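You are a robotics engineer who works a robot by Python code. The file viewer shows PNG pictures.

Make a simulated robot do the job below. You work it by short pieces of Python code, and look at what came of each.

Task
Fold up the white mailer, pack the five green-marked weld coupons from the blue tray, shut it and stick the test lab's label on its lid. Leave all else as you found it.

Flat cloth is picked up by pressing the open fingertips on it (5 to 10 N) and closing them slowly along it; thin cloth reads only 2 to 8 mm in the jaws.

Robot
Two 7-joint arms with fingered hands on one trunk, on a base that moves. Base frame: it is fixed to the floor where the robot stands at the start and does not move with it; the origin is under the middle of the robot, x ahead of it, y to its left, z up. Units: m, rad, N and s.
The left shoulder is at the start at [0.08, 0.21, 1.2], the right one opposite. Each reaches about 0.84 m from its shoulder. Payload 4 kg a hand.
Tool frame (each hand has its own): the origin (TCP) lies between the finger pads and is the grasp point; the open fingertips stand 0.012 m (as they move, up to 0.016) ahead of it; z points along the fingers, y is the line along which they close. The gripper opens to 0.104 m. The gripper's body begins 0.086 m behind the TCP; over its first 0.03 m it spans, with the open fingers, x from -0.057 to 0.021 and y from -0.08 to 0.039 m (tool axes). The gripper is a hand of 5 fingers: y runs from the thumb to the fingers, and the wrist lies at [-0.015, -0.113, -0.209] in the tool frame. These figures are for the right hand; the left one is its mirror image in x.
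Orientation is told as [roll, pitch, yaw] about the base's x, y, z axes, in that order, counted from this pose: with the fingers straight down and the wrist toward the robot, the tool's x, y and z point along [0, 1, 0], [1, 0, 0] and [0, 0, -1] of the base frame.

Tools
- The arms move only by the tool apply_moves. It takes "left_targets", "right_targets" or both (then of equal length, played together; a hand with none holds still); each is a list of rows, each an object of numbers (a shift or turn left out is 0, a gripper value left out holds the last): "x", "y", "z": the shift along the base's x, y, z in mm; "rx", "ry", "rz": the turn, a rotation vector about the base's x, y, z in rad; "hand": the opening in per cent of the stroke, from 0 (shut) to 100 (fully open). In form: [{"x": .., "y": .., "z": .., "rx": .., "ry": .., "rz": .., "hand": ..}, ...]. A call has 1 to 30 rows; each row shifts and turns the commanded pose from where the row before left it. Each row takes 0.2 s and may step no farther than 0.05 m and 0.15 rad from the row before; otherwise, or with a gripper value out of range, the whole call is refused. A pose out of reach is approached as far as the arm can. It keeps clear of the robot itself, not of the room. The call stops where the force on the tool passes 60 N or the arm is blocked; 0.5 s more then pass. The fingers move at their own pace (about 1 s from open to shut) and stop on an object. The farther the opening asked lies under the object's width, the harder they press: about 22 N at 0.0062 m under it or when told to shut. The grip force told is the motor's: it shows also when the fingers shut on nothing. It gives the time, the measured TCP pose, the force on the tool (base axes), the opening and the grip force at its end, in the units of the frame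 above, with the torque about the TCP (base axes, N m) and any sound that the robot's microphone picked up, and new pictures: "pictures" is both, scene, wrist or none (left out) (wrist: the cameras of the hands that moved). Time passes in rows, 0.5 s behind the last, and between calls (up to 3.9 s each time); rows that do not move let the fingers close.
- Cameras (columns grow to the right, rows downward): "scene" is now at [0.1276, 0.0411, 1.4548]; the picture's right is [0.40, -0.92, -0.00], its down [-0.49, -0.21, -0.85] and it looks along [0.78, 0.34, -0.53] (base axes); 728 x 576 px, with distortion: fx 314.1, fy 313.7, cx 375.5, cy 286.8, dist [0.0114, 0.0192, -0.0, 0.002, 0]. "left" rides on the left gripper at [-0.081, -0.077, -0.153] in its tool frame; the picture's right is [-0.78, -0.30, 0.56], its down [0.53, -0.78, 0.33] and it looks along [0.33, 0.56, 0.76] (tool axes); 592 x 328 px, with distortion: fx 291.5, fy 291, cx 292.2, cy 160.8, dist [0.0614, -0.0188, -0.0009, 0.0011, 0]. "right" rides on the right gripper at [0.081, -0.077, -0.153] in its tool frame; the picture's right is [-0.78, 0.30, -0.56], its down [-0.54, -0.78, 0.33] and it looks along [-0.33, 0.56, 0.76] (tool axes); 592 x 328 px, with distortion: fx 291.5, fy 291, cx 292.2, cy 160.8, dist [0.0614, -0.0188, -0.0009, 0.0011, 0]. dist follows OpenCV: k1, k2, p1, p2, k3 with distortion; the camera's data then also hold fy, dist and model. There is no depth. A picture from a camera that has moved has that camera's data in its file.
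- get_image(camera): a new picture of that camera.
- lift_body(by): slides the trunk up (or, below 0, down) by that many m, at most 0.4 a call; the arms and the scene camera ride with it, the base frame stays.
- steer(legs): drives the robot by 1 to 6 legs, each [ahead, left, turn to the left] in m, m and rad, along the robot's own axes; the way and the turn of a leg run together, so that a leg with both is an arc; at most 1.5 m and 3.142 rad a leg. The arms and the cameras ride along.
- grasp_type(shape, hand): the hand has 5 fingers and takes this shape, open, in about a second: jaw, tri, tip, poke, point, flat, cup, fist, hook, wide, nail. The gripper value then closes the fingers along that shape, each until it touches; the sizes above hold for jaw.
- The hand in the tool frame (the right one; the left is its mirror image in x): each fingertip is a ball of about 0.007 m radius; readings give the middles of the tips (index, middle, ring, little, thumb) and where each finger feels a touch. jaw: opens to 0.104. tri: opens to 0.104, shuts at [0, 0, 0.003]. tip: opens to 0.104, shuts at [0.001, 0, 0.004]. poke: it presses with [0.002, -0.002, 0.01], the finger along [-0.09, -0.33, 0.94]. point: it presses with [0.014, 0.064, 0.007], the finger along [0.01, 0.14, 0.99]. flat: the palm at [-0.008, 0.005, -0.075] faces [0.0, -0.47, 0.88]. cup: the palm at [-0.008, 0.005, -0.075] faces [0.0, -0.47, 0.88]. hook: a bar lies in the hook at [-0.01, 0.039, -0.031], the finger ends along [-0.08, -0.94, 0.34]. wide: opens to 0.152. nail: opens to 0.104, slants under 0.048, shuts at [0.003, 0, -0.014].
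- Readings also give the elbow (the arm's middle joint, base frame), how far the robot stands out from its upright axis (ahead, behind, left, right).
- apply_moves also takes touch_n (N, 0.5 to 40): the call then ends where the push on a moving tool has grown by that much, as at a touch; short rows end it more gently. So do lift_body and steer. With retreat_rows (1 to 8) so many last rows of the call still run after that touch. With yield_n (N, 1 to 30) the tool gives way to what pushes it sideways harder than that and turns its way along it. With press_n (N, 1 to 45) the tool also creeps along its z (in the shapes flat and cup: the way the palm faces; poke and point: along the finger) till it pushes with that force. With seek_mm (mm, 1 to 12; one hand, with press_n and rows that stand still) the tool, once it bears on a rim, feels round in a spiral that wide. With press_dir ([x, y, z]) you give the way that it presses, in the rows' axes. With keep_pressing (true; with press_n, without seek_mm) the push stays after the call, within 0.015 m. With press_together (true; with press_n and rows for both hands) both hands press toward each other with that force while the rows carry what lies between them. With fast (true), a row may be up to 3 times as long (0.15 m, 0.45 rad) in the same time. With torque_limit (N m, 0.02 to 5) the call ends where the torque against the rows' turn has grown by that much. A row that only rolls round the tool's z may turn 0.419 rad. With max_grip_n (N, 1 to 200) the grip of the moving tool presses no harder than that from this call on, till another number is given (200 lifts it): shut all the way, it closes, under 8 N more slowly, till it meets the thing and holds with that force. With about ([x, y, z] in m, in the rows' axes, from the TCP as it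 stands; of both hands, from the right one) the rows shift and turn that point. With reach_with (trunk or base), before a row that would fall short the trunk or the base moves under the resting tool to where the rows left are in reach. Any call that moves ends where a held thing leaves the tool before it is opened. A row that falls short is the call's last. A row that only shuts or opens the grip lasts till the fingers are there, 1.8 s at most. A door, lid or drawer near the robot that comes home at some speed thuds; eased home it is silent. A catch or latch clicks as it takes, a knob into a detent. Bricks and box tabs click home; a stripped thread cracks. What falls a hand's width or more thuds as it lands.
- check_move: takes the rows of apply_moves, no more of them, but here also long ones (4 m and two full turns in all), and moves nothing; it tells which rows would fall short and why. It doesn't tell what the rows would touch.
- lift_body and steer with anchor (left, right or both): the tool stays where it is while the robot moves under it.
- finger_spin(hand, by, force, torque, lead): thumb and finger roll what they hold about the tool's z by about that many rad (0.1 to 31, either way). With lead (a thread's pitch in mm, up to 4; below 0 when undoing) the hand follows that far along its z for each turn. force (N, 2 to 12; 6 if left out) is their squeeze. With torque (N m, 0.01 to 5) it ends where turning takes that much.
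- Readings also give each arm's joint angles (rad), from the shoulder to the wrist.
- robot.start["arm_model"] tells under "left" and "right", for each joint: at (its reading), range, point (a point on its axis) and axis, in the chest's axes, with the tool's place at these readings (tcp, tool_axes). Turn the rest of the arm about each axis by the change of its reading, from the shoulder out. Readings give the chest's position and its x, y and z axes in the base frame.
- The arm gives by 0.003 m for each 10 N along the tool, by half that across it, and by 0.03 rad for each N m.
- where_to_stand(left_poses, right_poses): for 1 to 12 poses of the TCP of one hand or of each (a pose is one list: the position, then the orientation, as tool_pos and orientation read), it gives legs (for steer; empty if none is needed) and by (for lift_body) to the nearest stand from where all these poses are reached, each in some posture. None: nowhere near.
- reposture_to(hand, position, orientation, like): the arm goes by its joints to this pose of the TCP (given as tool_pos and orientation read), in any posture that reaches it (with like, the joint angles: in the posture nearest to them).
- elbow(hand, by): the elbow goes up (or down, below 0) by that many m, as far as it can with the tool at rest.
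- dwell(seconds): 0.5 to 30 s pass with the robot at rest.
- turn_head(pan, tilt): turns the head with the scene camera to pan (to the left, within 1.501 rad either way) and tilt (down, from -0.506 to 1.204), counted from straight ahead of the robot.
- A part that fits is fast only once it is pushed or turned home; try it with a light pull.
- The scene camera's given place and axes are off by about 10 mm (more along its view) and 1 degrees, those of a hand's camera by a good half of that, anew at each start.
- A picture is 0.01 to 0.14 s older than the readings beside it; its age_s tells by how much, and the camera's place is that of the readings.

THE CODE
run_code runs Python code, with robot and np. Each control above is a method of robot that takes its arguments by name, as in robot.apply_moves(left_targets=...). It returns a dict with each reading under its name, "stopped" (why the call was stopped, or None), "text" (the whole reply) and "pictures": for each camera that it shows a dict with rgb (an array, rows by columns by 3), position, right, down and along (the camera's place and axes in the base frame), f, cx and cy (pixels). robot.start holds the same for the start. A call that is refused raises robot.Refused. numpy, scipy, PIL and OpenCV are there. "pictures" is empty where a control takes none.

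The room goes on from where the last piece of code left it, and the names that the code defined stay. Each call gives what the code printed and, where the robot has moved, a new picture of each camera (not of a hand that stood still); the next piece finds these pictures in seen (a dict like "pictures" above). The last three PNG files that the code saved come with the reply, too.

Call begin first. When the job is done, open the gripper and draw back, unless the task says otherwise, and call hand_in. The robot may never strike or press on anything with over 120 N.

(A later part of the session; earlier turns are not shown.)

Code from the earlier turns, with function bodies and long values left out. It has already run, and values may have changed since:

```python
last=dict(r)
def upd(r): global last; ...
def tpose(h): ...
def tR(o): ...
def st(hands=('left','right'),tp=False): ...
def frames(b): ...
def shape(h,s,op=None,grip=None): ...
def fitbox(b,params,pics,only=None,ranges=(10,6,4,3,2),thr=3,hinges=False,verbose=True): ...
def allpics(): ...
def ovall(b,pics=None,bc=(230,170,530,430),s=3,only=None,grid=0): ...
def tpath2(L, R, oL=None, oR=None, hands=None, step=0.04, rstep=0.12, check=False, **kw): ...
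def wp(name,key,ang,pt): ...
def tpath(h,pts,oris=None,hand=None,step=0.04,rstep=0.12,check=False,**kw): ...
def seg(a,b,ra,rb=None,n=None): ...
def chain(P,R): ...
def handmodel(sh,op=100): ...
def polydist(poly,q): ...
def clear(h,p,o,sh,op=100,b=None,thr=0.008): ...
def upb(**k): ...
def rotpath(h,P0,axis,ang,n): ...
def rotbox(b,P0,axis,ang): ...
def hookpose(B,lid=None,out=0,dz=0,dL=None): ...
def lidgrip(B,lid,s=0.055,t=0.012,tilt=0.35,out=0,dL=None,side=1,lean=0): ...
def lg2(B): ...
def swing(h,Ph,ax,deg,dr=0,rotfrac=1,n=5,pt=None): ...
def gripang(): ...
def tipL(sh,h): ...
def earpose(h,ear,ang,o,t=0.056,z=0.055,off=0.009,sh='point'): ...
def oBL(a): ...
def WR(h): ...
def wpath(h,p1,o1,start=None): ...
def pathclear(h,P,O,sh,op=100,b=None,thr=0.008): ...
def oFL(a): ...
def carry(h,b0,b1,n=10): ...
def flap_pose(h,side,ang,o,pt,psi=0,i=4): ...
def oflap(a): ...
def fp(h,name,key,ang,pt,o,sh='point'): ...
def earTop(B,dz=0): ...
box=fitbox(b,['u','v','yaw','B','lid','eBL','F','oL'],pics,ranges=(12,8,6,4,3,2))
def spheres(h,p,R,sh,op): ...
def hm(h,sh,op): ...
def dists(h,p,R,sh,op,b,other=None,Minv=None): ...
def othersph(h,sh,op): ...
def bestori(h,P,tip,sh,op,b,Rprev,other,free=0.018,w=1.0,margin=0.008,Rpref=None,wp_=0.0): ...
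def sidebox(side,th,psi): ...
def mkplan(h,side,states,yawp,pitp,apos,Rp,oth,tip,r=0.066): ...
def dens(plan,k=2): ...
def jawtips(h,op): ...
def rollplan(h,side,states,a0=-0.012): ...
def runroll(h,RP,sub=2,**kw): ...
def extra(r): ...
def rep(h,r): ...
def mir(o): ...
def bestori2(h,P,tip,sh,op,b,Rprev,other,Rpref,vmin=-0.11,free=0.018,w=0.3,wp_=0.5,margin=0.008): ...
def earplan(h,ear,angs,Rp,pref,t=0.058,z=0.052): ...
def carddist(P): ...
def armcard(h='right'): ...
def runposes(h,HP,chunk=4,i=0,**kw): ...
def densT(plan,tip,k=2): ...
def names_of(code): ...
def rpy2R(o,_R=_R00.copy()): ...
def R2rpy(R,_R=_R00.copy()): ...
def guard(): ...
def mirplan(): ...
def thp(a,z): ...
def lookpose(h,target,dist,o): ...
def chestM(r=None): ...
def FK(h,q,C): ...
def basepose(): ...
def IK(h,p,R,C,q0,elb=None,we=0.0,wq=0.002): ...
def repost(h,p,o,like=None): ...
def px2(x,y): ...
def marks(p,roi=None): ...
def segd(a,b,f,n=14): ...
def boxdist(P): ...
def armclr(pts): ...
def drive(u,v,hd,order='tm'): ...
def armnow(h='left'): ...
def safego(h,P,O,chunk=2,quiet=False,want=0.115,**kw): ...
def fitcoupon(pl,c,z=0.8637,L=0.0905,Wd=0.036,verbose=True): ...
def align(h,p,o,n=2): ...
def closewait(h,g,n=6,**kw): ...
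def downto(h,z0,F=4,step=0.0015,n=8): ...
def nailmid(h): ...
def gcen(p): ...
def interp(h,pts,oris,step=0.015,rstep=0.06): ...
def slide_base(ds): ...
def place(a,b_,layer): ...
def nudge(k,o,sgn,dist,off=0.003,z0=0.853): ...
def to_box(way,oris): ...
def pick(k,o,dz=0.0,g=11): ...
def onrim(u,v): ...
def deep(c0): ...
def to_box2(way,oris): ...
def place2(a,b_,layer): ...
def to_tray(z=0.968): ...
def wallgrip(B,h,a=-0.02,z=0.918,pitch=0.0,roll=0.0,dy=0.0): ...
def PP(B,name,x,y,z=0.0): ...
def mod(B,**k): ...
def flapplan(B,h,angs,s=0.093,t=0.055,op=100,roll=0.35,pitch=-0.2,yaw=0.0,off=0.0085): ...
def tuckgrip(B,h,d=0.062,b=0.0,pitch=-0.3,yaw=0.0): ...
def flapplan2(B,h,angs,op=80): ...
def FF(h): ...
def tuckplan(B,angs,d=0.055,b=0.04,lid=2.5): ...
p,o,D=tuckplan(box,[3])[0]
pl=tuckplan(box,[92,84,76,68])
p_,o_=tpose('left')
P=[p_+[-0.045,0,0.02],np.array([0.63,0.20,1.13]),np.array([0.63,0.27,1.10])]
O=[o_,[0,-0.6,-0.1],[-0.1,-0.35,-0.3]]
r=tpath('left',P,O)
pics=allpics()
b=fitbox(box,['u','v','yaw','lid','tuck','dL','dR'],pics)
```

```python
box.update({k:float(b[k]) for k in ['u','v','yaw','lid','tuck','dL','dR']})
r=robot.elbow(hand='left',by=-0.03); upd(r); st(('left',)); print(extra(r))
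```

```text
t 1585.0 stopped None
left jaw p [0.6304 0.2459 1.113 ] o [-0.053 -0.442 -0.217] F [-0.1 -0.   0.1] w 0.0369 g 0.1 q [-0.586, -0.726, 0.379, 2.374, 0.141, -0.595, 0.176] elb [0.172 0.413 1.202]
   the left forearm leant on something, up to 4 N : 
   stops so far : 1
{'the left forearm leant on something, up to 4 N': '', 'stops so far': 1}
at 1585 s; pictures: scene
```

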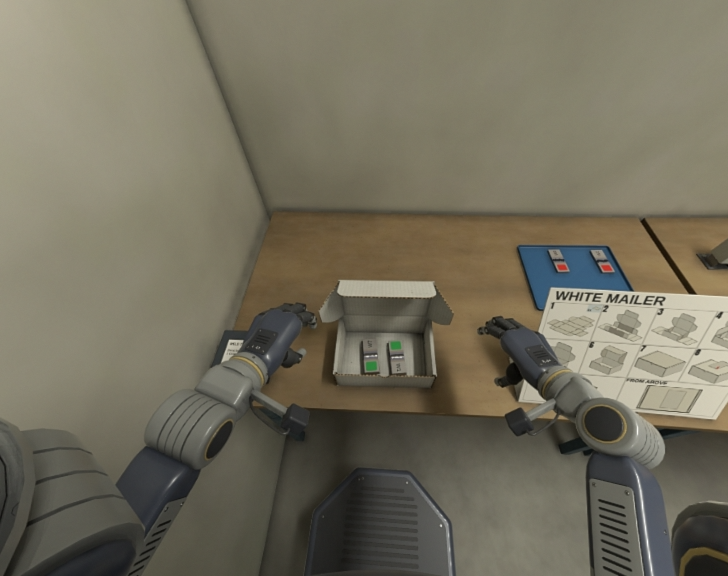

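```python
r=robot.elbow(hand='left',by=-0.03); upd(r); st(('left',)); print(extra(r))
def armpts(h):
    p,R,J=FK(h,np.array(last[h+'_joint angles']),chestM()); return J
def danger():
    J=armpts('left'); msg=[]
    if J[3][1]>0.415: msg.append('Lelbow %.3f'%J[3][1])
    if max(J[4][1],J[5][1])>0.455: msg.append('Lwrist %.3f'%max(J[4][1],J[5][1]))
    a=armcard('right')
    if a<0.085: msg.append('card %.3f'%a)
    if any('leant' in k for k in last): msg.append('leant')
    return msg
from scipy.spatial.transform import Rotation as Rot_, Slerp as Slerp_
def dens2(L,Rr,oL,oR,step=0.03,rstep=0.1):
    # returns evenly timed waypoint lists for both hands (None = hand stays)
    out={'left':[], 'right':[]}; cur={h:(tpose(h)[0],tR(tpose(h)[1])) for h in out}
    n=len(L) if L is not None else len(Rr)
    for i in range(n):
        tg={}
        if L is not None: tg['left']=(np.array(L[i],float),tR(oL[i]))
        if Rr is not None: tg['right']=(np.array(Rr[i],float),tR(oR[i]))
        m=1
        for h,(p,R) in tg.items():
            m=max(m,int(np.ceil(np.linalg.norm(p-cur[h][0])/step)),int(np.ceil(np.linalg.norm(Rot_.from_matrix(R@cur[h][1].T).as_rotvec())/rstep)))
        for h,(p,R) in tg.items():
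            rv=Rot_.from_matrix(R@cur[h][1].T).as_rotvec()
            for k in range(1,m+1):
                out[h].append((cur[h][0]+(p-cur[h][0])*k/m, list(R2rpy(Rot_.from_rotvec(rv*k/m).as_matrix()@cur[h][1]))))
            cur[h]=(p,R)
    return out
def gomove(L=None,oL=None,Rr=None,oR=None,chunk=2,step=0.03,rstep=0.1,fix=True,**kw):
    D=dens2(L,Rr,oL,oR,step,rstep); n=max(len(D['left']),len(D['right']))
    for i in range(0,n,chunk):
        l=D['left'][i:i+chunk]; rr=D['right'][i:i+chunk]
        if l and rr: r=tpath2([x[0] for x in l],[x[0] for x in rr],[x[1] for x in l],[x[1] for x in rr],**kw)
        elif l: r=tpath('left',[x[0] for x in l],[x[1] for x in l],**kw)
        else: r=tpath('right',[x[0] for x in rr],[x[1] for x in rr],**kw)
        if r['stopped']: print('halt',i,r['stopped']); return r
        if fix and armpts('left')[3][1]>0.385:
            upd(robot.elbow(hand='left',by=-0.02))
        d=danger()
        if d: print('halt',i,d); return r
    return r
o_=[0.1,-0.4,0.7]; print(np.round(R2rpy(tR(o_)),3)); print(danger())
```

```text
t 1586.2 stopped None
left jaw p [0.631  0.2433 1.1118] o [-0.051 -0.439 -0.22 ] F [ 0.4 -0.3 -0.7] w 0.0369 g 0.0 q [-0.166, -0.651, 0.164, 2.374, 0.398, -0.672, -0.278] elb [0.156 0.33  1.184]
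   stops so far : 1
{'stops so far': 1}
[ 0.1 -0.4  0.7]
[]
at 1586 s; pictures: scene
```

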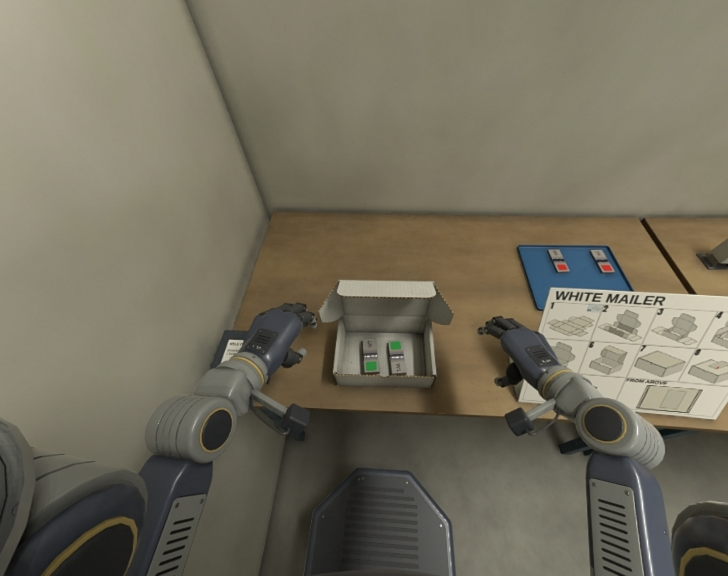

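```python
def tipsop(h,op):
    f,t=jawtips(h,op); f=np.array(f); sg=1 if h=='left' else -1
    f[0]=-sg*0.006; f[2]=0.0035
    return f,np.array(t)
def corner(B,h,st_=0.103,t=0.05,sf=0.11,bf=0.075,phi=0.4,delta=93,off=0.008,op=None,offl=0.008):
    sg=1 if h=='left' else -1; key='dL' if h=='left' else 'dR'
    D=mod(B,**{key:delta})
    T=PP(D,key,st_,sg*t,-off); F=PP(D,'lid',sf,sg*bf,-offl)
    d=np.linalg.norm(F-T)
    if op is None:
        op=np.interp(d,[np.linalg.norm(np.subtract(*tipsop(h,o))) for o in (20,100)],[20,100])
    f,tt=tipsop(h,op)
    ey=(F-T)/d; dn=-frames(D)['lid'][:3,0]
    ez=dn-ey*(dn@ey); ez/=np.linalg.norm(ez); ex=np.cross(ey,ez)
    R=np.stack([ex,ey,ez],1)
    R=Rot_.from_rotvec(ey*(-sg)*phi).as_matrix()@R
    # align the actual tip axis
    a=(f-tt)/np.linalg.norm(f-tt); Rf=Rot_.align_vectors([[0,1,0]],[a])[0].as_matrix()
    R=R@Rf
    p=(T+F)/2-R@((f+tt)/2)
    return p,list(R2rpy(R)),op,D
for phi in (0,0.25,0.45,0.65,0.85):
  for bf in (0.085,0.07):
    p,o,op,D=corner(box,'left',phi=phi,bf=bf)
    print(phi,bf,p.round(3),np.round(o,2),round(op),(p+tR(o)@[0.015,-0.113,-0.209]).round(2),clear('left',p,o,'jaw',op,D,thr=0.015))
```

```text
0 0.085 [0.77  0.202 1.043] [-0.02 -0.1  -0.29] 47 [0.65 0.26 1.24] [('index', 'lid', -6), ('index', 'tuck', -5), ('index', 'dL', 12), ('middle', 'lid', 4), ('middle', 'tuck', 6), ('middle', 'dL', 5), ('ring', 'lid', 13), ('ring', 'dL', 13), ('thumb', 'tuck', -2), ('thumb', 'dL', -2)]
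0 0.07 [0.77  0.194 1.043] [-0.02 -0.09 -0.49] 54 [0.66 0.27 1.24] [('index', 'lid', -7), ('index', 'tuck', -6), ('middle', 'lid', 7), ('middle', 'tuck', 8), ('thumb', 'tuck', -3), ('thumb', 'dL', -2)]
0.25 0.085 [0.77  0.203 1.042] [-0.27 -0.07 -0.28] 47 [0.67 0.31 1.23] [('index', 'lid', -3), ('index', 'tuck', -2), ('index', 'dL', 6), ('middle', 'lid', 5), ('middle', 'tuck', 11), ('middle', 'dL', 6), ('ring', 'lid', 13), ('ring', 'dL', 13), ('thumb', 'tuck', 11), ('thumb', 'dL', -1)]
0.25 0.07 [0.771 0.195 1.042] [-0.27 -0.06 -0.49] 54 [0.69 0.32 1.23] [('index', 'lid', -3), ('index', 'tuck', -2), ('middle', 'lid', 7), ('middle', 'tuck', 14), ('thumb', 'tuck', 9), ('thumb', 'dL', -1)]
0.45 0.085 [0.77  0.203 1.041] [-0.47 -0.05 -0.29] 47 [0.68 0.34 1.21] [('index', 'lid', -1), ('index', 'tuck', 1), ('index', 'dL', 3), ('middle', 'lid', 4), ('middle', 'dL', 6), ('ring', 'lid', 12), ('ring', 'dL', 12), ('thumb', 'dL', -1)]
0.45 0.07 [0.771 0.195 1.041] [-0.47 -0.05 -0.49] 54 [0.72 0.35 1.22] [('index', 'lid', -2), ('index', 'tuck', 3), ('middle', 'lid', 7), ('thumb', 'dL', -1)]
0.65 0.085 [0.77  0.203 1.041] [-0.67 -0.04 -0.3 ] 47 [0.7  0.37 1.19] [('index', 'lid', -1), ('index', 'tuck', 6), ('index', 'dL', 3), ('middle', 'lid', 4), ('middle', 'dL', 7), ('ring', 'lid', 11), ('ring', 'dL', 11), ('thumb', 'dL', -1)]
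0.65 0.07 [0.771 0.195 1.04 ] [-0.67 -0.03 -0.5 ] 54 [0.74 0.38 1.19] [('index', 'lid', -2), ('index', 'tuck', 8), ('index', 'dL', 13), ('middle', 'lid', 6), ('ring', 'lid', 15), ('thumb', 'dL', -1)]
0.85 0.085 [0.77  0.203 1.04 ] [-0.87 -0.02 -0.31] 47 [0.71 0.4  1.16] [('index', 'lid', -1), ('index', 'tuck', 12), ('index', 'dL', 4), ('middle', 'lid', 3), ('middle', 'dL', 7), ('ring', 'lid', 9), ('ring', 'dL', 9), ('thumb', 'dL', -1)]
0.85 0.07 [0.771 0.195 1.04 ] [-0.87 -0.02 -0.51] 54 [0.75 0.4  1.16] [('index', 'lid', -1), ('index', 'tuck', 13), ('index', 'dL', 13), ('middle', 'lid', 5), ('ring', 'lid', 13), ('thumb', 'dL', -1)]
at 1586 s; pictures: none, as the robot has not moved
```

```python
def lam2lid(B,lam): return lam+90-B['B']
GP=dict(st_=0.102,t=0.05,sf=0.112,bf=0.074,phi=0.45,delta=96)
C=chestM(); print(C[:3,3])
for dz in (0,-0.07,-0.13):
  for h in ('left','right'):
    C2=C.copy(); C2[2,3]+=dz; q=np.array(last[h+'_joint angles'])
    for lam in (0,17,34,50):
        p,o,op,D=corner(mod(box,lid=lam2lid(box,lam)),h,**GP)
        q,J,e1,e2=IK(h,p,tR(o),C2,q)
        print(dz,h,lam,p.round(3),np.round(o,2),round(op),q.round(2),'elb',J[3].round(2),'wr',J[5].round(2),round(e1,3))
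for lam in (0,17,34,50,55):
    p,o,op,D=corner(mod(box,lid=lam2lid(box,lam)),'left',**GP); print(lam,clear('left',p,o,'jaw',op,D,thr=0.012))
```

```text
[0.2714 0.0898 1.4127]
0 left 0 [0.767 0.196 1.041] [-0.46 -0.12 -0.41] 51 [-0.01  0.24  0.19  1.57  0.72 -1.36 -0.45] elb [0.4  0.29 1.12] wr [0.69 0.35 1.21] 0.0
0 left 17 [0.736 0.195 1.031] [-0.33 -0.39 -0.44] 51 [-0.01 -0.04  0.19  1.72  0.93 -1.06 -0.77] elb [0.32 0.3  1.11] wr [0.61 0.34 1.17] 0.0
0 left 34 [0.71  0.194 1.012] [-0.16 -0.65 -0.52] 51 [ 0.05 -0.26  0.13  1.69  1.37 -0.82 -1.38] elb [0.25 0.29 1.13] wr [0.55 0.34 1.11] 0.0
0 left 50 [0.691 0.194 0.988] [ 0.07 -0.87 -0.68] 51 [ 0.24 -0.34  0.02  1.5   1.84 -0.92 -2.09] elb [0.24 0.27 1.14] wr [0.51 0.34 1.04] 0.0
0 right 0 [0.773 0.007 1.041] [ 0.46 -0.12  0.47] 51 [-0.08  0.29  0.19  1.51  0.71 -1.35 -0.45] elb [ 0.41 -0.11  1.12] wr [ 0.7  -0.15  1.21] 0.0
0 right 17 [0.742 0.006 1.031] [ 0.33 -0.39  0.5 ] 51 [-0.09  0.01  0.19  1.67  0.91 -1.06 -0.76] elb [ 0.33 -0.12  1.11] wr [ 0.62 -0.15  1.17] 0.0
0 right 34 [0.715 0.005 1.012] [ 0.16 -0.65  0.58] 51 [-0.04 -0.21  0.14  1.65  1.35 -0.82 -1.36] elb [ 0.27 -0.12  1.12] wr [ 0.56 -0.15  1.11] 0.0
0 right 50 [0.697 0.005 0.988] [-0.07 -0.87  0.74] 51 [ 0.13 -0.29  0.03  1.47  1.84 -0.9  -2.08] elb [ 0.24 -0.11  1.13] wr [ 0.52 -0.15  1.04] 0.0
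-0.07 left 0 [0.767 0.196 1.041] [-0.46 -0.12 -0.41] 51 [ 0.01  0.34  0.17  1.7   0.68 -1.53 -0.3 ] elb [0.43 0.3  1.05] wr [0.69 0.35 1.21] 0.0
-0.07 left 17 [0.736 0.195 1.031] [-0.33 -0.39 -0.44] 51 [ 0.01  0.03  0.18  1.9   0.83 -1.23 -0.56] elb [0.34 0.3  1.04] wr [0.61 0.34 1.17] 0.0
-0.07 left 34 [0.71  0.194 1.012] [-0.16 -0.65 -0.52] 51 [ 0.04 -0.25  0.15  1.92  1.18 -0.9  -1.08] elb [0.26 0.29 1.06] wr [0.55 0.34 1.11] 0.0
-0.07 left 50 [0.691 0.194 0.988] [ 0.07 -0.87 -0.68] 51 [ 0.21 -0.39  0.04  1.77  1.68 -0.87 -1.82] elb [0.22 0.27 1.07] wr [0.51 0.34 1.04] 0.0
-0.07 right 0 [0.773 0.007 1.041] [ 0.46 -0.12  0.47] 51 [-0.07  0.39  0.17  1.64  0.67 -1.52 -0.31] elb [ 0.44 -0.11  1.06] wr [ 0.7  -0.15  1.21] 0.0
-0.07 right 17 [0.742 0.006 1.031] [ 0.33 -0.39  0.5 ] 51 [-0.07  0.08  0.18  1.85  0.82 -1.23 -0.56] elb [ 0.35 -0.12  1.04] wr [ 0.62 -0.15  1.17] 0.0
-0.07 right 34 [0.715 0.005 1.012] [ 0.16 -0.65  0.58] 51 [-0.05 -0.2   0.16  1.88  1.15 -0.9  -1.06] elb [ 0.27 -0.12  1.05] wr [ 0.56 -0.15  1.11] 0.0
-0.07 right 50 [0.697 0.005 0.988] [-0.07 -0.87  0.74] 51 [ 0.1  -0.34  0.05  1.74  1.67 -0.85 -1.8 ] elb [ 0.23 -0.11  1.07] wr [ 0.52 -0.15  1.04] 0.0
-0.13 left 0 [0.767 0.196 1.041] [-0.46 -0.12 -0.41] 51 [ 0.03  0.46  0.15  1.78  0.68 -1.69 -0.17] elb [0.47 0.3  1.01] wr [0.69 0.35 1.21] 0.0
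-0.13 left 17 [0.736 0.195 1.031] [-0.33 -0.39 -0.44] 51 [ 0.03  0.15  0.17  2.01  0.78 -1.4  -0.4 ] elb [0.38 0.3  0.98] wr [0.61 0.34 1.17] 0.0
-0.13 left 34 [0.71  0.194 1.012] [-0.16 -0.65 -0.52] 51 [ 0.05 -0.19  0.15  2.08  1.03 -1.02 -0.85] elb [0.28 0.29 0.99] wr [0.55 0.34 1.11] 0.0
-0.13 left 50 [0.691 0.194 0.988] [ 0.07 -0.87 -0.68] 51 [ 0.17 -0.4   0.07  1.97  1.53 -0.85 -1.56] elb [0.22 0.28 1.01] wr [0.51 0.34 1.04] 0.0
-0.13 right 0 [0.773 0.007 1.041] [ 0.46 -0.12  0.47] 51 [-0.05  0.51  0.16  1.71  0.66 -1.67 -0.19] elb [ 0.48 -0.11  1.01] wr [ 0.7  -0.15  1.21] 0.0
-0.13 right 17 [0.742 0.006 1.031] [ 0.33 -0.39  0.5 ] 51 [-0.06  0.2   0.17  1.95  0.77 -1.4  -0.41] elb [ 0.39 -0.12  0.99] wr [ 0.62 -0.15  1.17] 0.0
-0.13 right 34 [0.715 0.005 1.012] [ 0.16 -0.65  0.58] 51 [-0.04 -0.13  0.16  2.03  1.02 -1.02 -0.83] elb [ 0.29 -0.12  0.99] wr [ 0.56 -0.15  1.11] 0.0
-0.13 right 50 [0.697 0.005 0.988] [-0.07 -0.87  0.74] 51 [ 0.05 -0.34  0.09  1.94  1.5  -0.83 -1.53] elb [ 0.23 -0.11  1.01] wr [ 0.52 -0.15  1.04] 0.0
0 [('index', 'lid', -2), ('index', 'tuck', 1), ('index', 'dL', 10), ('middle', 'lid', 6), ('thumb', 'dL', -1)]
17 [('index', 'lid', -2), ('index', 'tuck', 1), ('index', 'dL', 10), ('middle', 'lid', 6), ('thumb', 'dL', -1)]
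34 [('index', 'lid', -2), ('index', 'tuck', 1), ('index', 'dL', 10), ('middle', 'lid', 6), ('thumb', 'dL', -1)]
50 [('index', 'lid', -2), ('index', 'tuck', 1), ('index', 'dL', 10), ('middle', 'lid', 6), ('thumb', 'dL', -1)]
55 [('index', 'lid', -2), ('index', 'tuck', 1), ('index', 'dL', 10), ('middle', 'lid', 6), ('thumb', 'dL', -1), ('thumb', 'oL', 10), ('thumb', 'sL', 8), ('thumb', 'iL', 8)]
at 1586 s; pictures: none, as the robot has not moved
```

```python
G={h:corner(box,h,**GP) for h in('left','right')}
def cpose(B,h,delta):
    # hand keeps the final grip's orientation/opening; thumb rides the flap at angle delta
    p,o,op,D=corner(B,h,**GP)
    sg=1 if h=='left' else -1; key='dL' if h=='left' else 'dR'
    T1=PP(D,key,GP['st_'],sg*GP['t'],-0.008); T0=PP(mod(B,**{key:delta}),key,GP['st_'],sg*GP['t'],-0.008)
    return p+(T0-T1),o
pre={}
for h in('left','right'):
    p,o=cpose(box,h,42); up=p-tR(o)[:,2]*0.02+[0,0,0.075]
    pre[h]=(up,p,o)
    print(h,p.round(3),clear(h,p,o,'jaw',51,box,thr=0.012),clear(h,(p+up)/2,o,'jaw',51,box,thr=0.012),clear(h,up,o,'jaw',51,box,thr=0.012))
shape('left','jaw',51,5); shape('right','jaw',51,5)
L=[np.array([0.68,0.26,1.14]),pre['left'][0]]; oLs=[[-0.25,-0.25,-0.35],pre['left'][2]]
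Rr=[np.array([0.68,-0.07,1.14]),pre['right'][0]]; oRs=[[0.25,-0.25,0.35],pre['right'][2]]
print(pathclear('left',L,oLs,'jaw',51,box,thr=0.012),pathclear('right',Rr,oRs,'jaw',51,box,thr=0.012))
r=gomove(L,oLs,Rr,oRs); st(); print(armcard('right'),danger())
```

```text
left [0.792 0.236 1.041] [] [] []
right [ 0.8   -0.032  1.041] [('thumb', 'dR', 12)] [] []
{} {}
t 1595.6 stopped None
left jaw p [0.7967 0.2489 1.1308] o [-0.476 -0.093 -0.404] F [ 0.1 -0.5  0.8] w 0.0516 g 0.1 q [-0.133, 0.555, 0.564, 1.58, 0.546, -1.754, -0.466] elb [0.493 0.268 1.148]
right jaw p [ 0.8074 -0.0408  1.1336] o [ 0.475 -0.091  0.466] F [ 0.1 -0.8 -0.1] w 0.0527 g 0.0 q [-0.033, 0.569, 0.318, 1.503, 0.635, -1.682, -0.4] elb [ 0.495 -0.112  1.15 ]
   left joints allow a turn about the tool's z of : [1.92, -3.142]
   right joints allow a turn about the tool's z of : [2.967, -1.571]
   stops so far : 1
0.145 []
at 1596 s; pictures: scene, right, left
```

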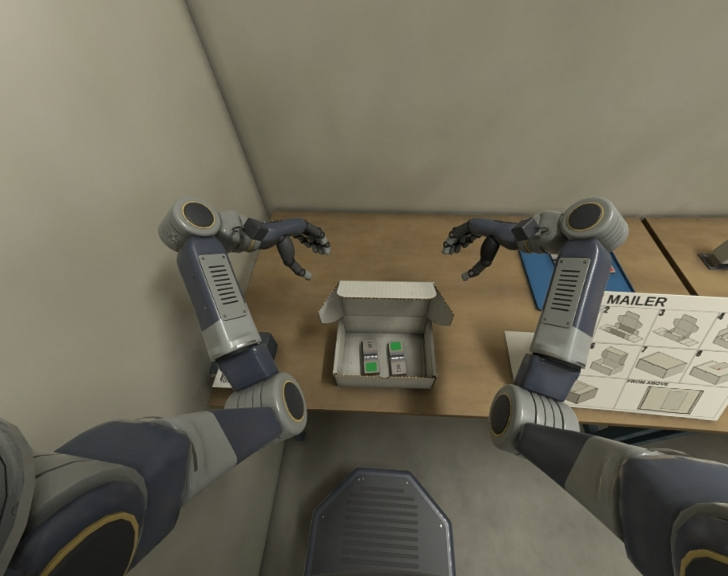

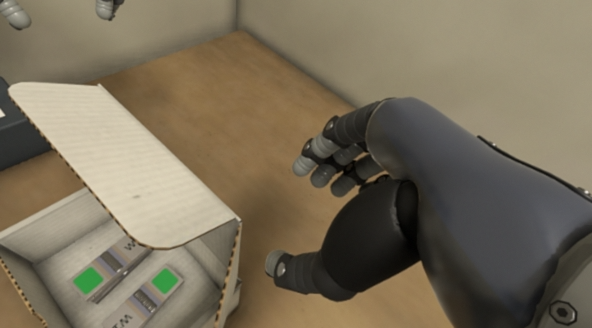

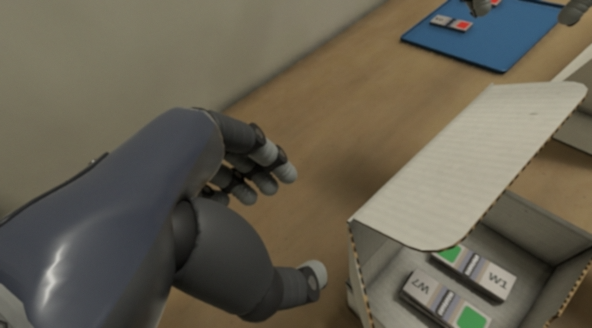

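```python
r=gomove([pre['left'][1]],[pre['left'][2]],[pre['right'][1]],[pre['right'][2]],touch_n=3); print(armcard('right'),FF('left').round(1),FF('right').round(1))
pics=allpics()
b=fitbox(box,['u','v','yaw','lid','tuck','dL','dR'],pics)
def show2():
    print('FL',FF('left').round(1),'FR',FF('right').round(1),'w',last['left_width'],last['right_width'],'g',last['left_grasp_force'],last['right_grasp_force'],'elbv',armpts('left')[3][1].round(3),'card',armcard('right'))
    print('  TL',last.get('left_touch'),'\n  TR',last.get('right_touch'),{k:v for k,v in extra(last).items() if k!='stops so far'})
if not r['stopped'] and not danger():
  for ds in ([50,58,66],[74,82],[89,96]):
    PL=[cpose(box,'left',d) for d in ds]; PR=[cpose(box,'right',d) for d in ds]
    r=tpath2([x[0] for x in PL],[x[0] for x in PR],[x[1] for x in PL],[x[1] for x in PR]); print(ds[-1],r['stopped']); show2()
  pics=allpics()
  b=fitbox(mod(box,dL=95,dR=95),['u','v','yaw','lid','tuck','dL','dR'],pics)
  ovall(b,pics,bc=(270,220,520,420),s=3)
```

```text
0.088 [ 0.2 -0.2 -0.1] [-0.2  0.4  0.6]
{'u': 0.7119, 'v': 0.0998, 'yaw': 0.0271, 'lid': 3.0, 'tuck': 60.3, 'dL': 55.3, 'dR': 54.2} n [162, 47, 78] med 0.32
66 None
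FL [-0.6 -0.1 -0.3] FR [ 0.3 -0.4  0.6] w 0.0518 0.0527 g 0.0 0.0 elbv 0.269 card 0.103
  TL [None, None, None, None, [-0.0045, -0.0372, 0.0091]] 
  TR [None, None, None, None, [0.0052, -0.0356, 0.0081]] {}
82 None
FL [0.4 1.8 0.3] FR [-0.4 -2.   0.3] w 0.0536 0.0536 g 0.0 0.0 elbv 0.269 card 0.117
  TL [None, None, None, None, [-0.0057, -0.0332, 0.0063]] 
  TR [None, None, None, None, [0.0052, -0.0325, 0.0064]] {}
96 None
FL [-0.   0.9 -1.3] FR [ 0.7 -2.4 -1.4] w 0.0521 0.0524 g 0.0 0.0 elbv 0.269 card 0.124
  TL [None, None, None, None, [-0.0043, -0.0306, 0.0055]] 
  TR [None, None, None, None, [0.0051, -0.0306, 0.0057]] {}
{'u': 0.7084, 'v': 0.1001, 'yaw': 0.0249, 'lid': 1.8, 'tuck': 65.5, 'dL': 96.1, 'dR': 93.5} n [147, 45, 112] med 0.41
at 1604 s; pictures: scene, right, left, ov.png
```

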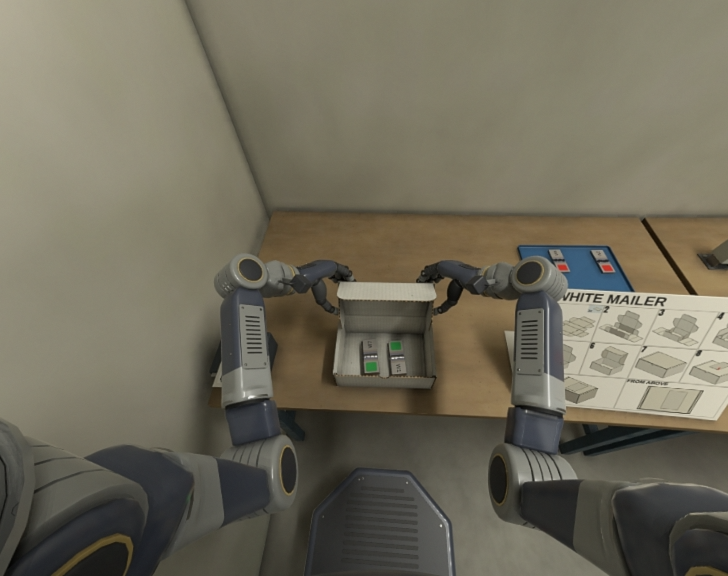

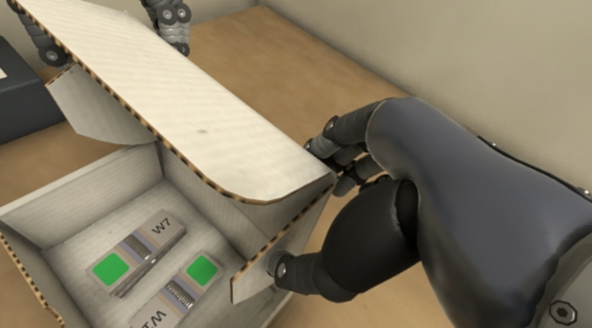

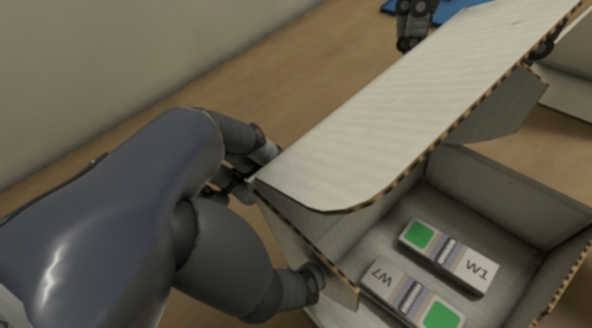

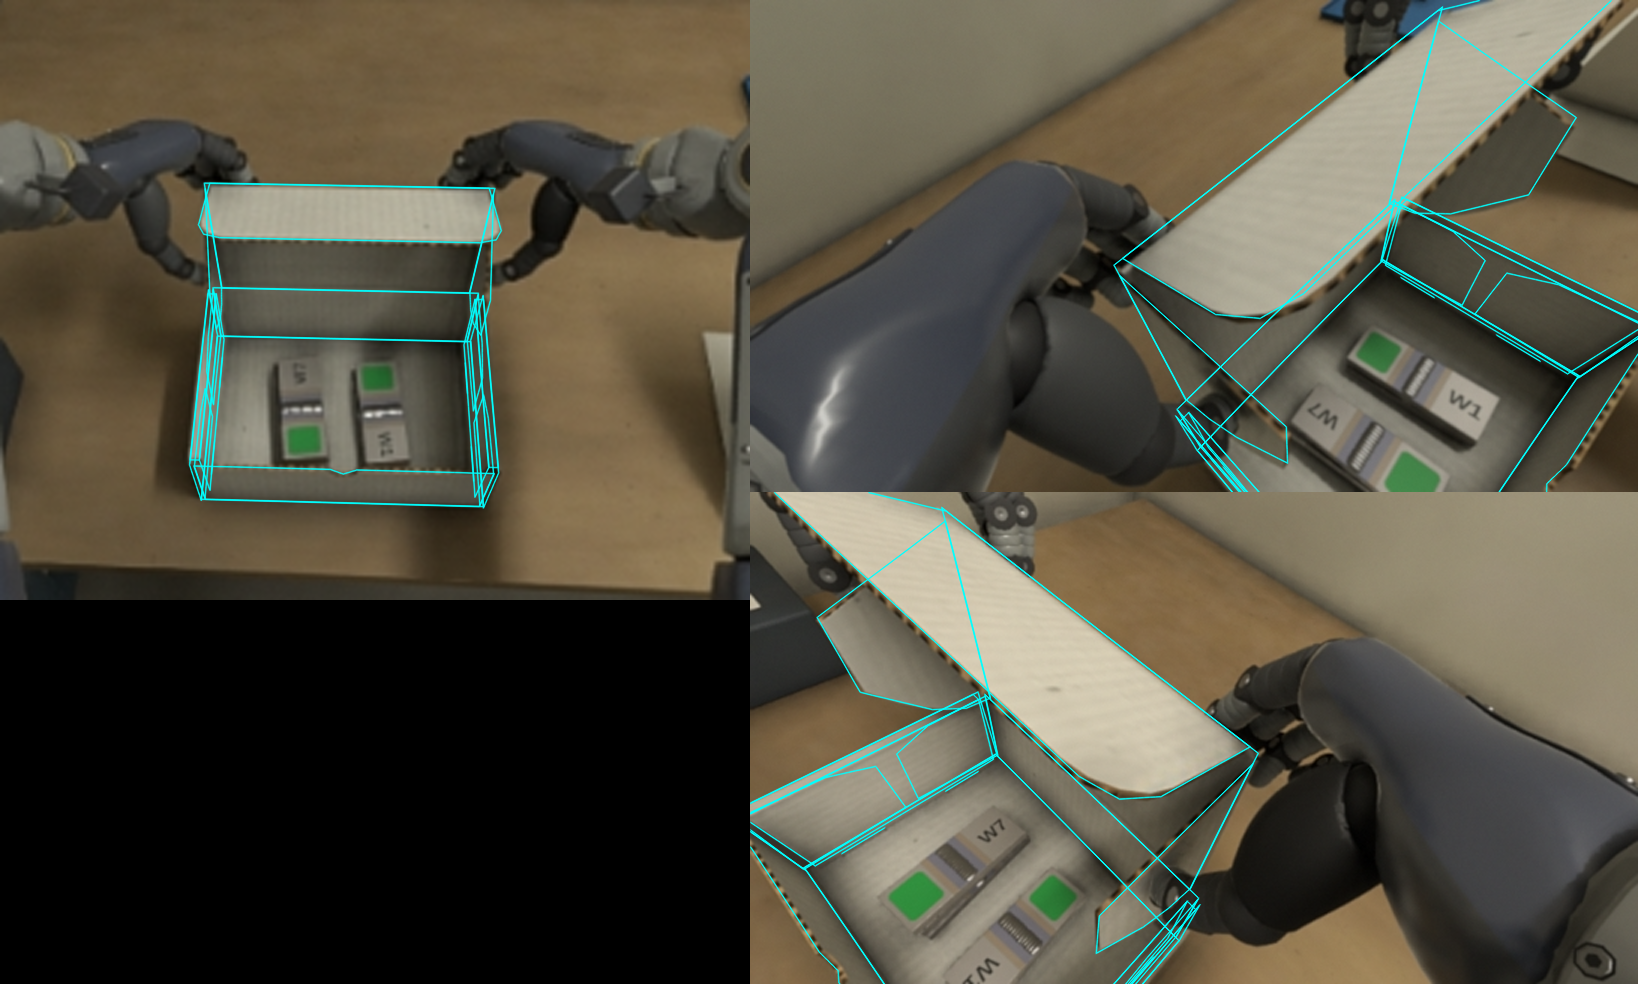

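```python
def lidstep(lams):
    PL=[corner(mod(box,lid=lam2lid(box,l)),'left',**GP) for l in lams]; PR=[corner(mod(box,lid=lam2lid(box,l)),'right',**GP) for l in lams]
    r=tpath2([x[0] for x in PL],[x[0] for x in PR],[x[1] for x in PL],[x[1] for x in PR]); print(lams[-1],r['stopped'],danger()); show2(); return r
for lams in ([2,6,10],[14,18],[22,25,28]):
    r=lidstep(lams)
    if r['stopped'] or danger() or max(np.linalg.norm(FF('left')),np.linalg.norm(FF('right')))>7: break
pics=allpics()
b=fitbox(mod(box,dL=95,dR=95,lid=lam2lid(box,lams[-1])),['u','v','yaw','lid','tuck','dL','dR'],pics)
ovall(b,pics,bc=(270,220,520,420),s=3)
```

```text
10 None []
FL [0.5 1.6 0.9] FR [-0.4 -1.8  1.5] w 0.0532 0.0527 g 0.1 0.1 elbv 0.289 card 0.139
  TL [None, None, None, None, [-0.0053, -0.0316, 0.0054]] 
  TR [None, None, None, None, [0.0065, -0.0313, 0.0064]] {}
18 None []
FL [-0.7  1.3  1.6] FR [-0.  -1.7  0.8] w 0.0536 0.0528 g 0.1 0.0 elbv 0.304 card 0.153
  TL [[-0.0088, 0.0284, 0.0041], None, None, None, [-0.0049, -0.0308, 0.0059]] 
  TR [None, None, None, None, [0.0035, -0.0314, 0.0048]] {}
28 None []
FL [-0.2  1.   1.7] FR [ 0.3 -1.2  1.5] w 0.0501 0.0534 g 1.6 0.1 elbv 0.328 card 0.155
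  TL [[-0.0077, 0.0289, 0.0041], None, None, None, [-0.0044, -0.0292, 0.0055]] 
  TR [None, None, None, None, [0.0051, -0.0312, 0.0059]] {}
{'u': 0.7089, 'v': 0.0993, 'yaw': 0.0159, 'lid': 28.2, 'tuck': 59.8, 'dL': 89.9, 'dR': 96.4} n [103, 28, 85] med 0.41
at 1607 s; pictures: scene, right, left, ov.png
```

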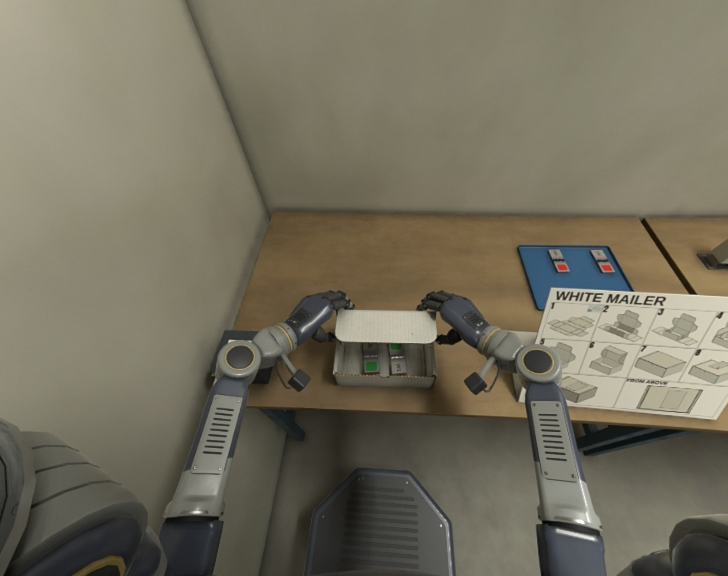

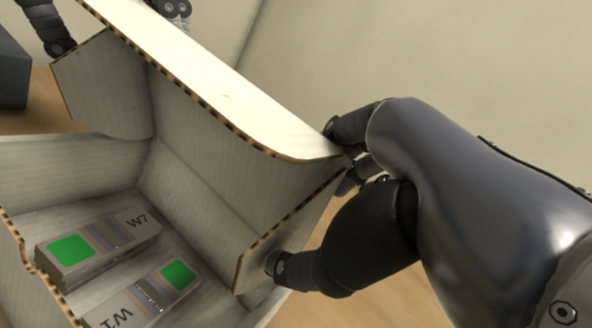

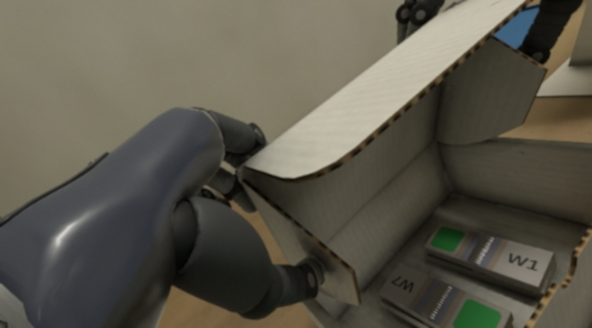

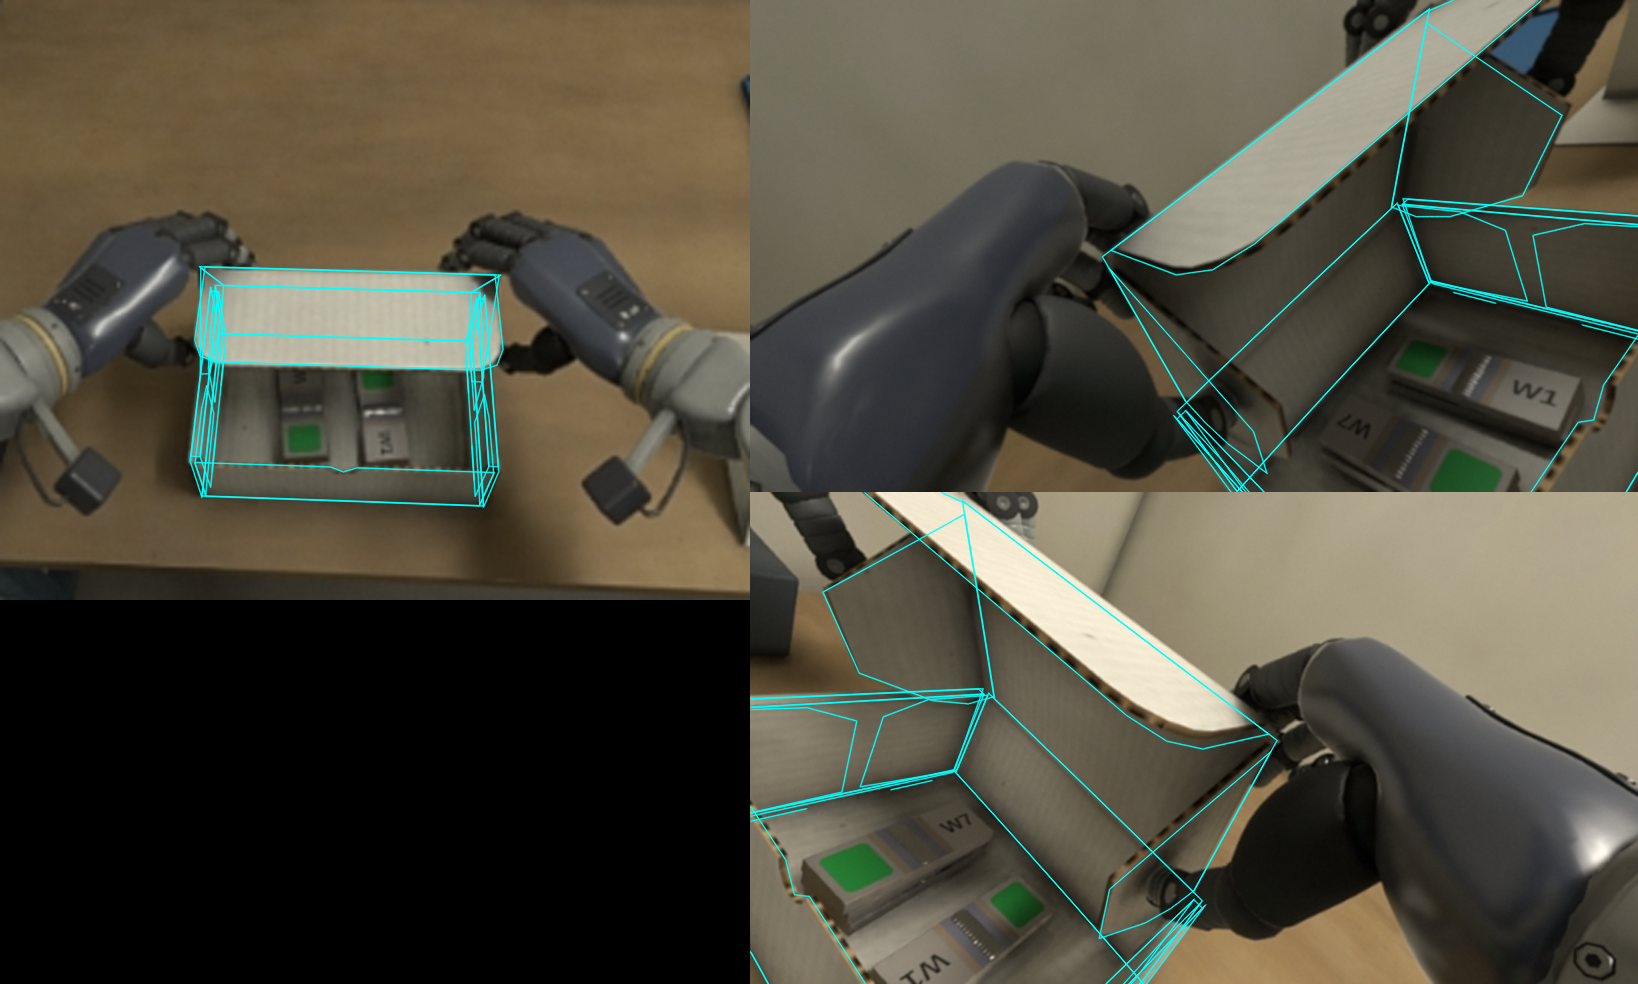

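```python
for lams in ([32,36],[40,43],[47,50]):
    r=lidstep(lams)
    if r['stopped'] or danger() or max(np.linalg.norm(FF('left')),np.linalg.norm(FF('right')))>7: break
    if armpts('left')[3][1]>0.37: upd(robot.elbow(hand='left',by=-0.015))
st()
pics=allpics()
b=fitbox(mod(box,dL=95,dR=95,lid=lam2lid(box,lams[-1])),['u','v','yaw','lid','tuck','dL','dR'],pics)
ovall(b,pics,bc=(270,220,520,420),s=3)
```

```text
36 None []
FL [1.4 0.2 2.2] FR [-0.4 -1.7 -0.3] w 0.0519 0.0531 g 0.6 0.0 elbv 0.337 card 0.164
  TL [[-0.0079, 0.0293, 0.0041], None, None, None, [-0.0049, -0.0308, 0.0058]] 
  TR [None, None, None, None, [0.0048, -0.0309, 0.0057]] {}
43 None []
FL [-0.4  1.2  1.7] FR [ 0.4 -1.8  1.1] w 0.0519 0.0536 g 0.4 0.0 elbv 0.332 card 0.163
  TL [[-0.0094, 0.0289, 0.004], None, None, None, [-0.0051, -0.031, 0.0056]] 
  TR [[0.0088, 0.0288, 0.0041], None, None, None, [0.0045, -0.0315, 0.0052]] {}
50 None []
FL [0.9 1.3 0.1] FR [ 1.  -0.1  1.5] w 0.0515 0.0529 g 0.5 0.0 elbv 0.321 card 0.162
  TL [[-0.0097, 0.0271, 0.0034], None, None, None, [-0.0049, -0.0322, 0.0061]] 
  TR [[0.0084, 0.03, 0.0042], None, None, None, [0.0052, -0.031, 0.0058]] {}
t 1609.5 stopped None
left jaw p [0.6919 0.1942 0.99  ] o [ 0.066 -0.872 -0.678] F [0.9 1.3 0.1] w 0.0515 g 0.5 q [-0.209, -0.37, 0.271, 1.52, 2.051, -0.764, -2.157] elb [0.228 0.322 1.141]
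right jaw p [0.697  0.0043 0.9864] o [-0.073 -0.874  0.745] F [ 1.  -0.1  1.5] w 0.0529 g 0.0 q [-0.117, -0.302, 0.19, 1.473, 1.943, -0.831, -2.114] elb [ 0.239 -0.128  1.131]
   left_touch : [[-0.0097, 0.0271, 0.0034], None, None, None, [-0.0049, -0.0322, 0.0061]]
   right_touch : [[0.0084, 0.03, 0.0042], None, None, None, [0.0052, -0.031, 0.0058]]
   left joints allow a turn about the tool's z of : [2.094, -1.047]
   right joints allow a turn about the tool's z of : [1.222, -2.094]
   stops so far : 1
{'u': 0.7069, 'v': 0.098, 'yaw': 0.0295, 'lid': 50.9, 'tuck': 68.9, 'dL': 88.9, 'dR': 92.8} n [71, 24, 53] med 0.32
at 1610 s; pictures: scene, right, left, ov.png
```

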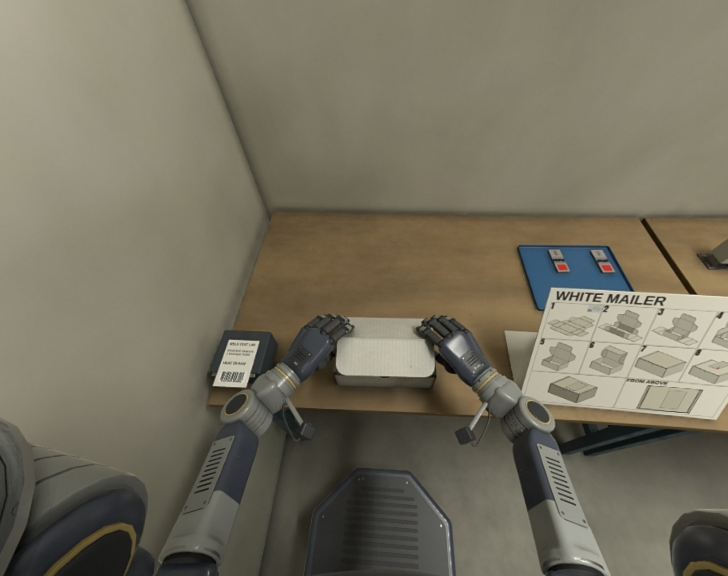

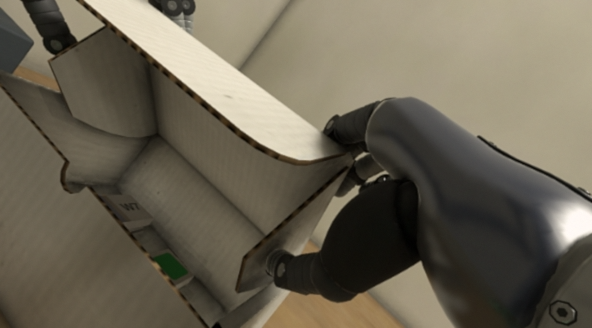

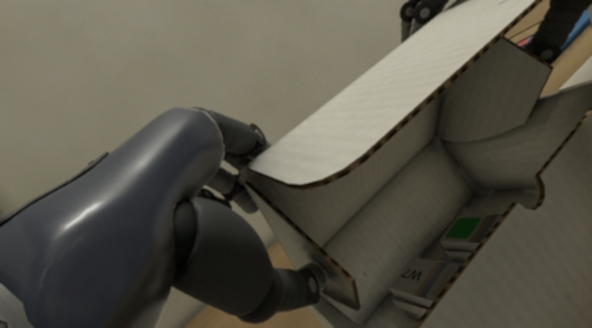

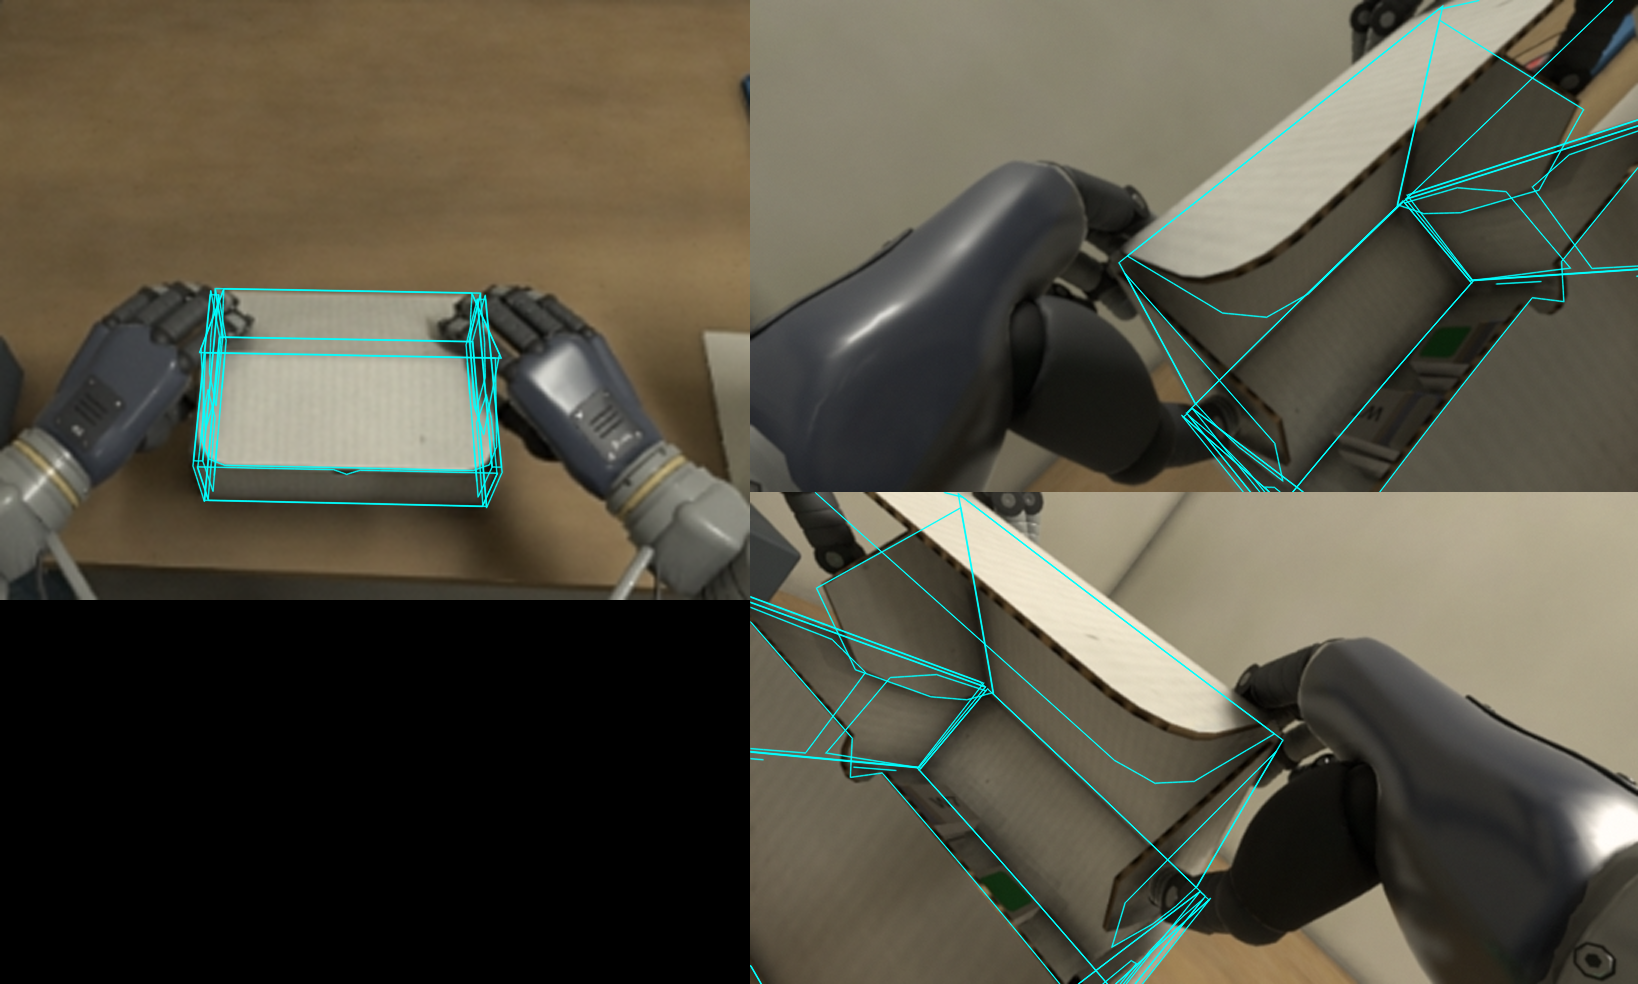

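```python
box.update(lid=51.5,tuck=60.5,dL=92,dR=92,u=0.709,v=0.0995,yaw=0.026)
p_,o_=tpose('right'); Fl=frames(box)['lid']; nout=-Fl[:3,2]
P=[p_+nout*0.006+[0,-0.012,0],p_+nout*0.015+[0,-0.04,0.01],p_+[-0.02,-0.05,0.07],np.array([0.63,0.0,1.10])]
O=[o_,o_,[0,-0.65,0.6],[0,-0.45,0.25]]
print(pathclear('right',P[1:],O[1:],'jaw',51,box))
r=gomove(Rr=P,oR=O,fix=False); show2()
pics=allpics()
b=fitbox(box,['u','v','yaw','lid','tuck','B','F'],pics)
ovall(b,pics,bc=(270,220,520,420),s=3)
```

```text
{}
FL [1.8 1.  1.4] FR [0.3 0.  0.3] w 0.0519 0.0537 g 0.2 0.0 elbv 0.322 card 0.27
  TL [[-0.0078, 0.0294, 0.0031], None, None, None, [-0.0051, -0.0324, 0.0061]] 
  TR None {}
{'u': 0.7148, 'v': 0.1007, 'yaw': 0.0194, 'lid': 37.1, 'tuck': 64.4, 'B': 97.2, 'F': 85.4} n [78, 29, 59] med 0.34
at 1616 s; pictures: scene, right, ov.png
```

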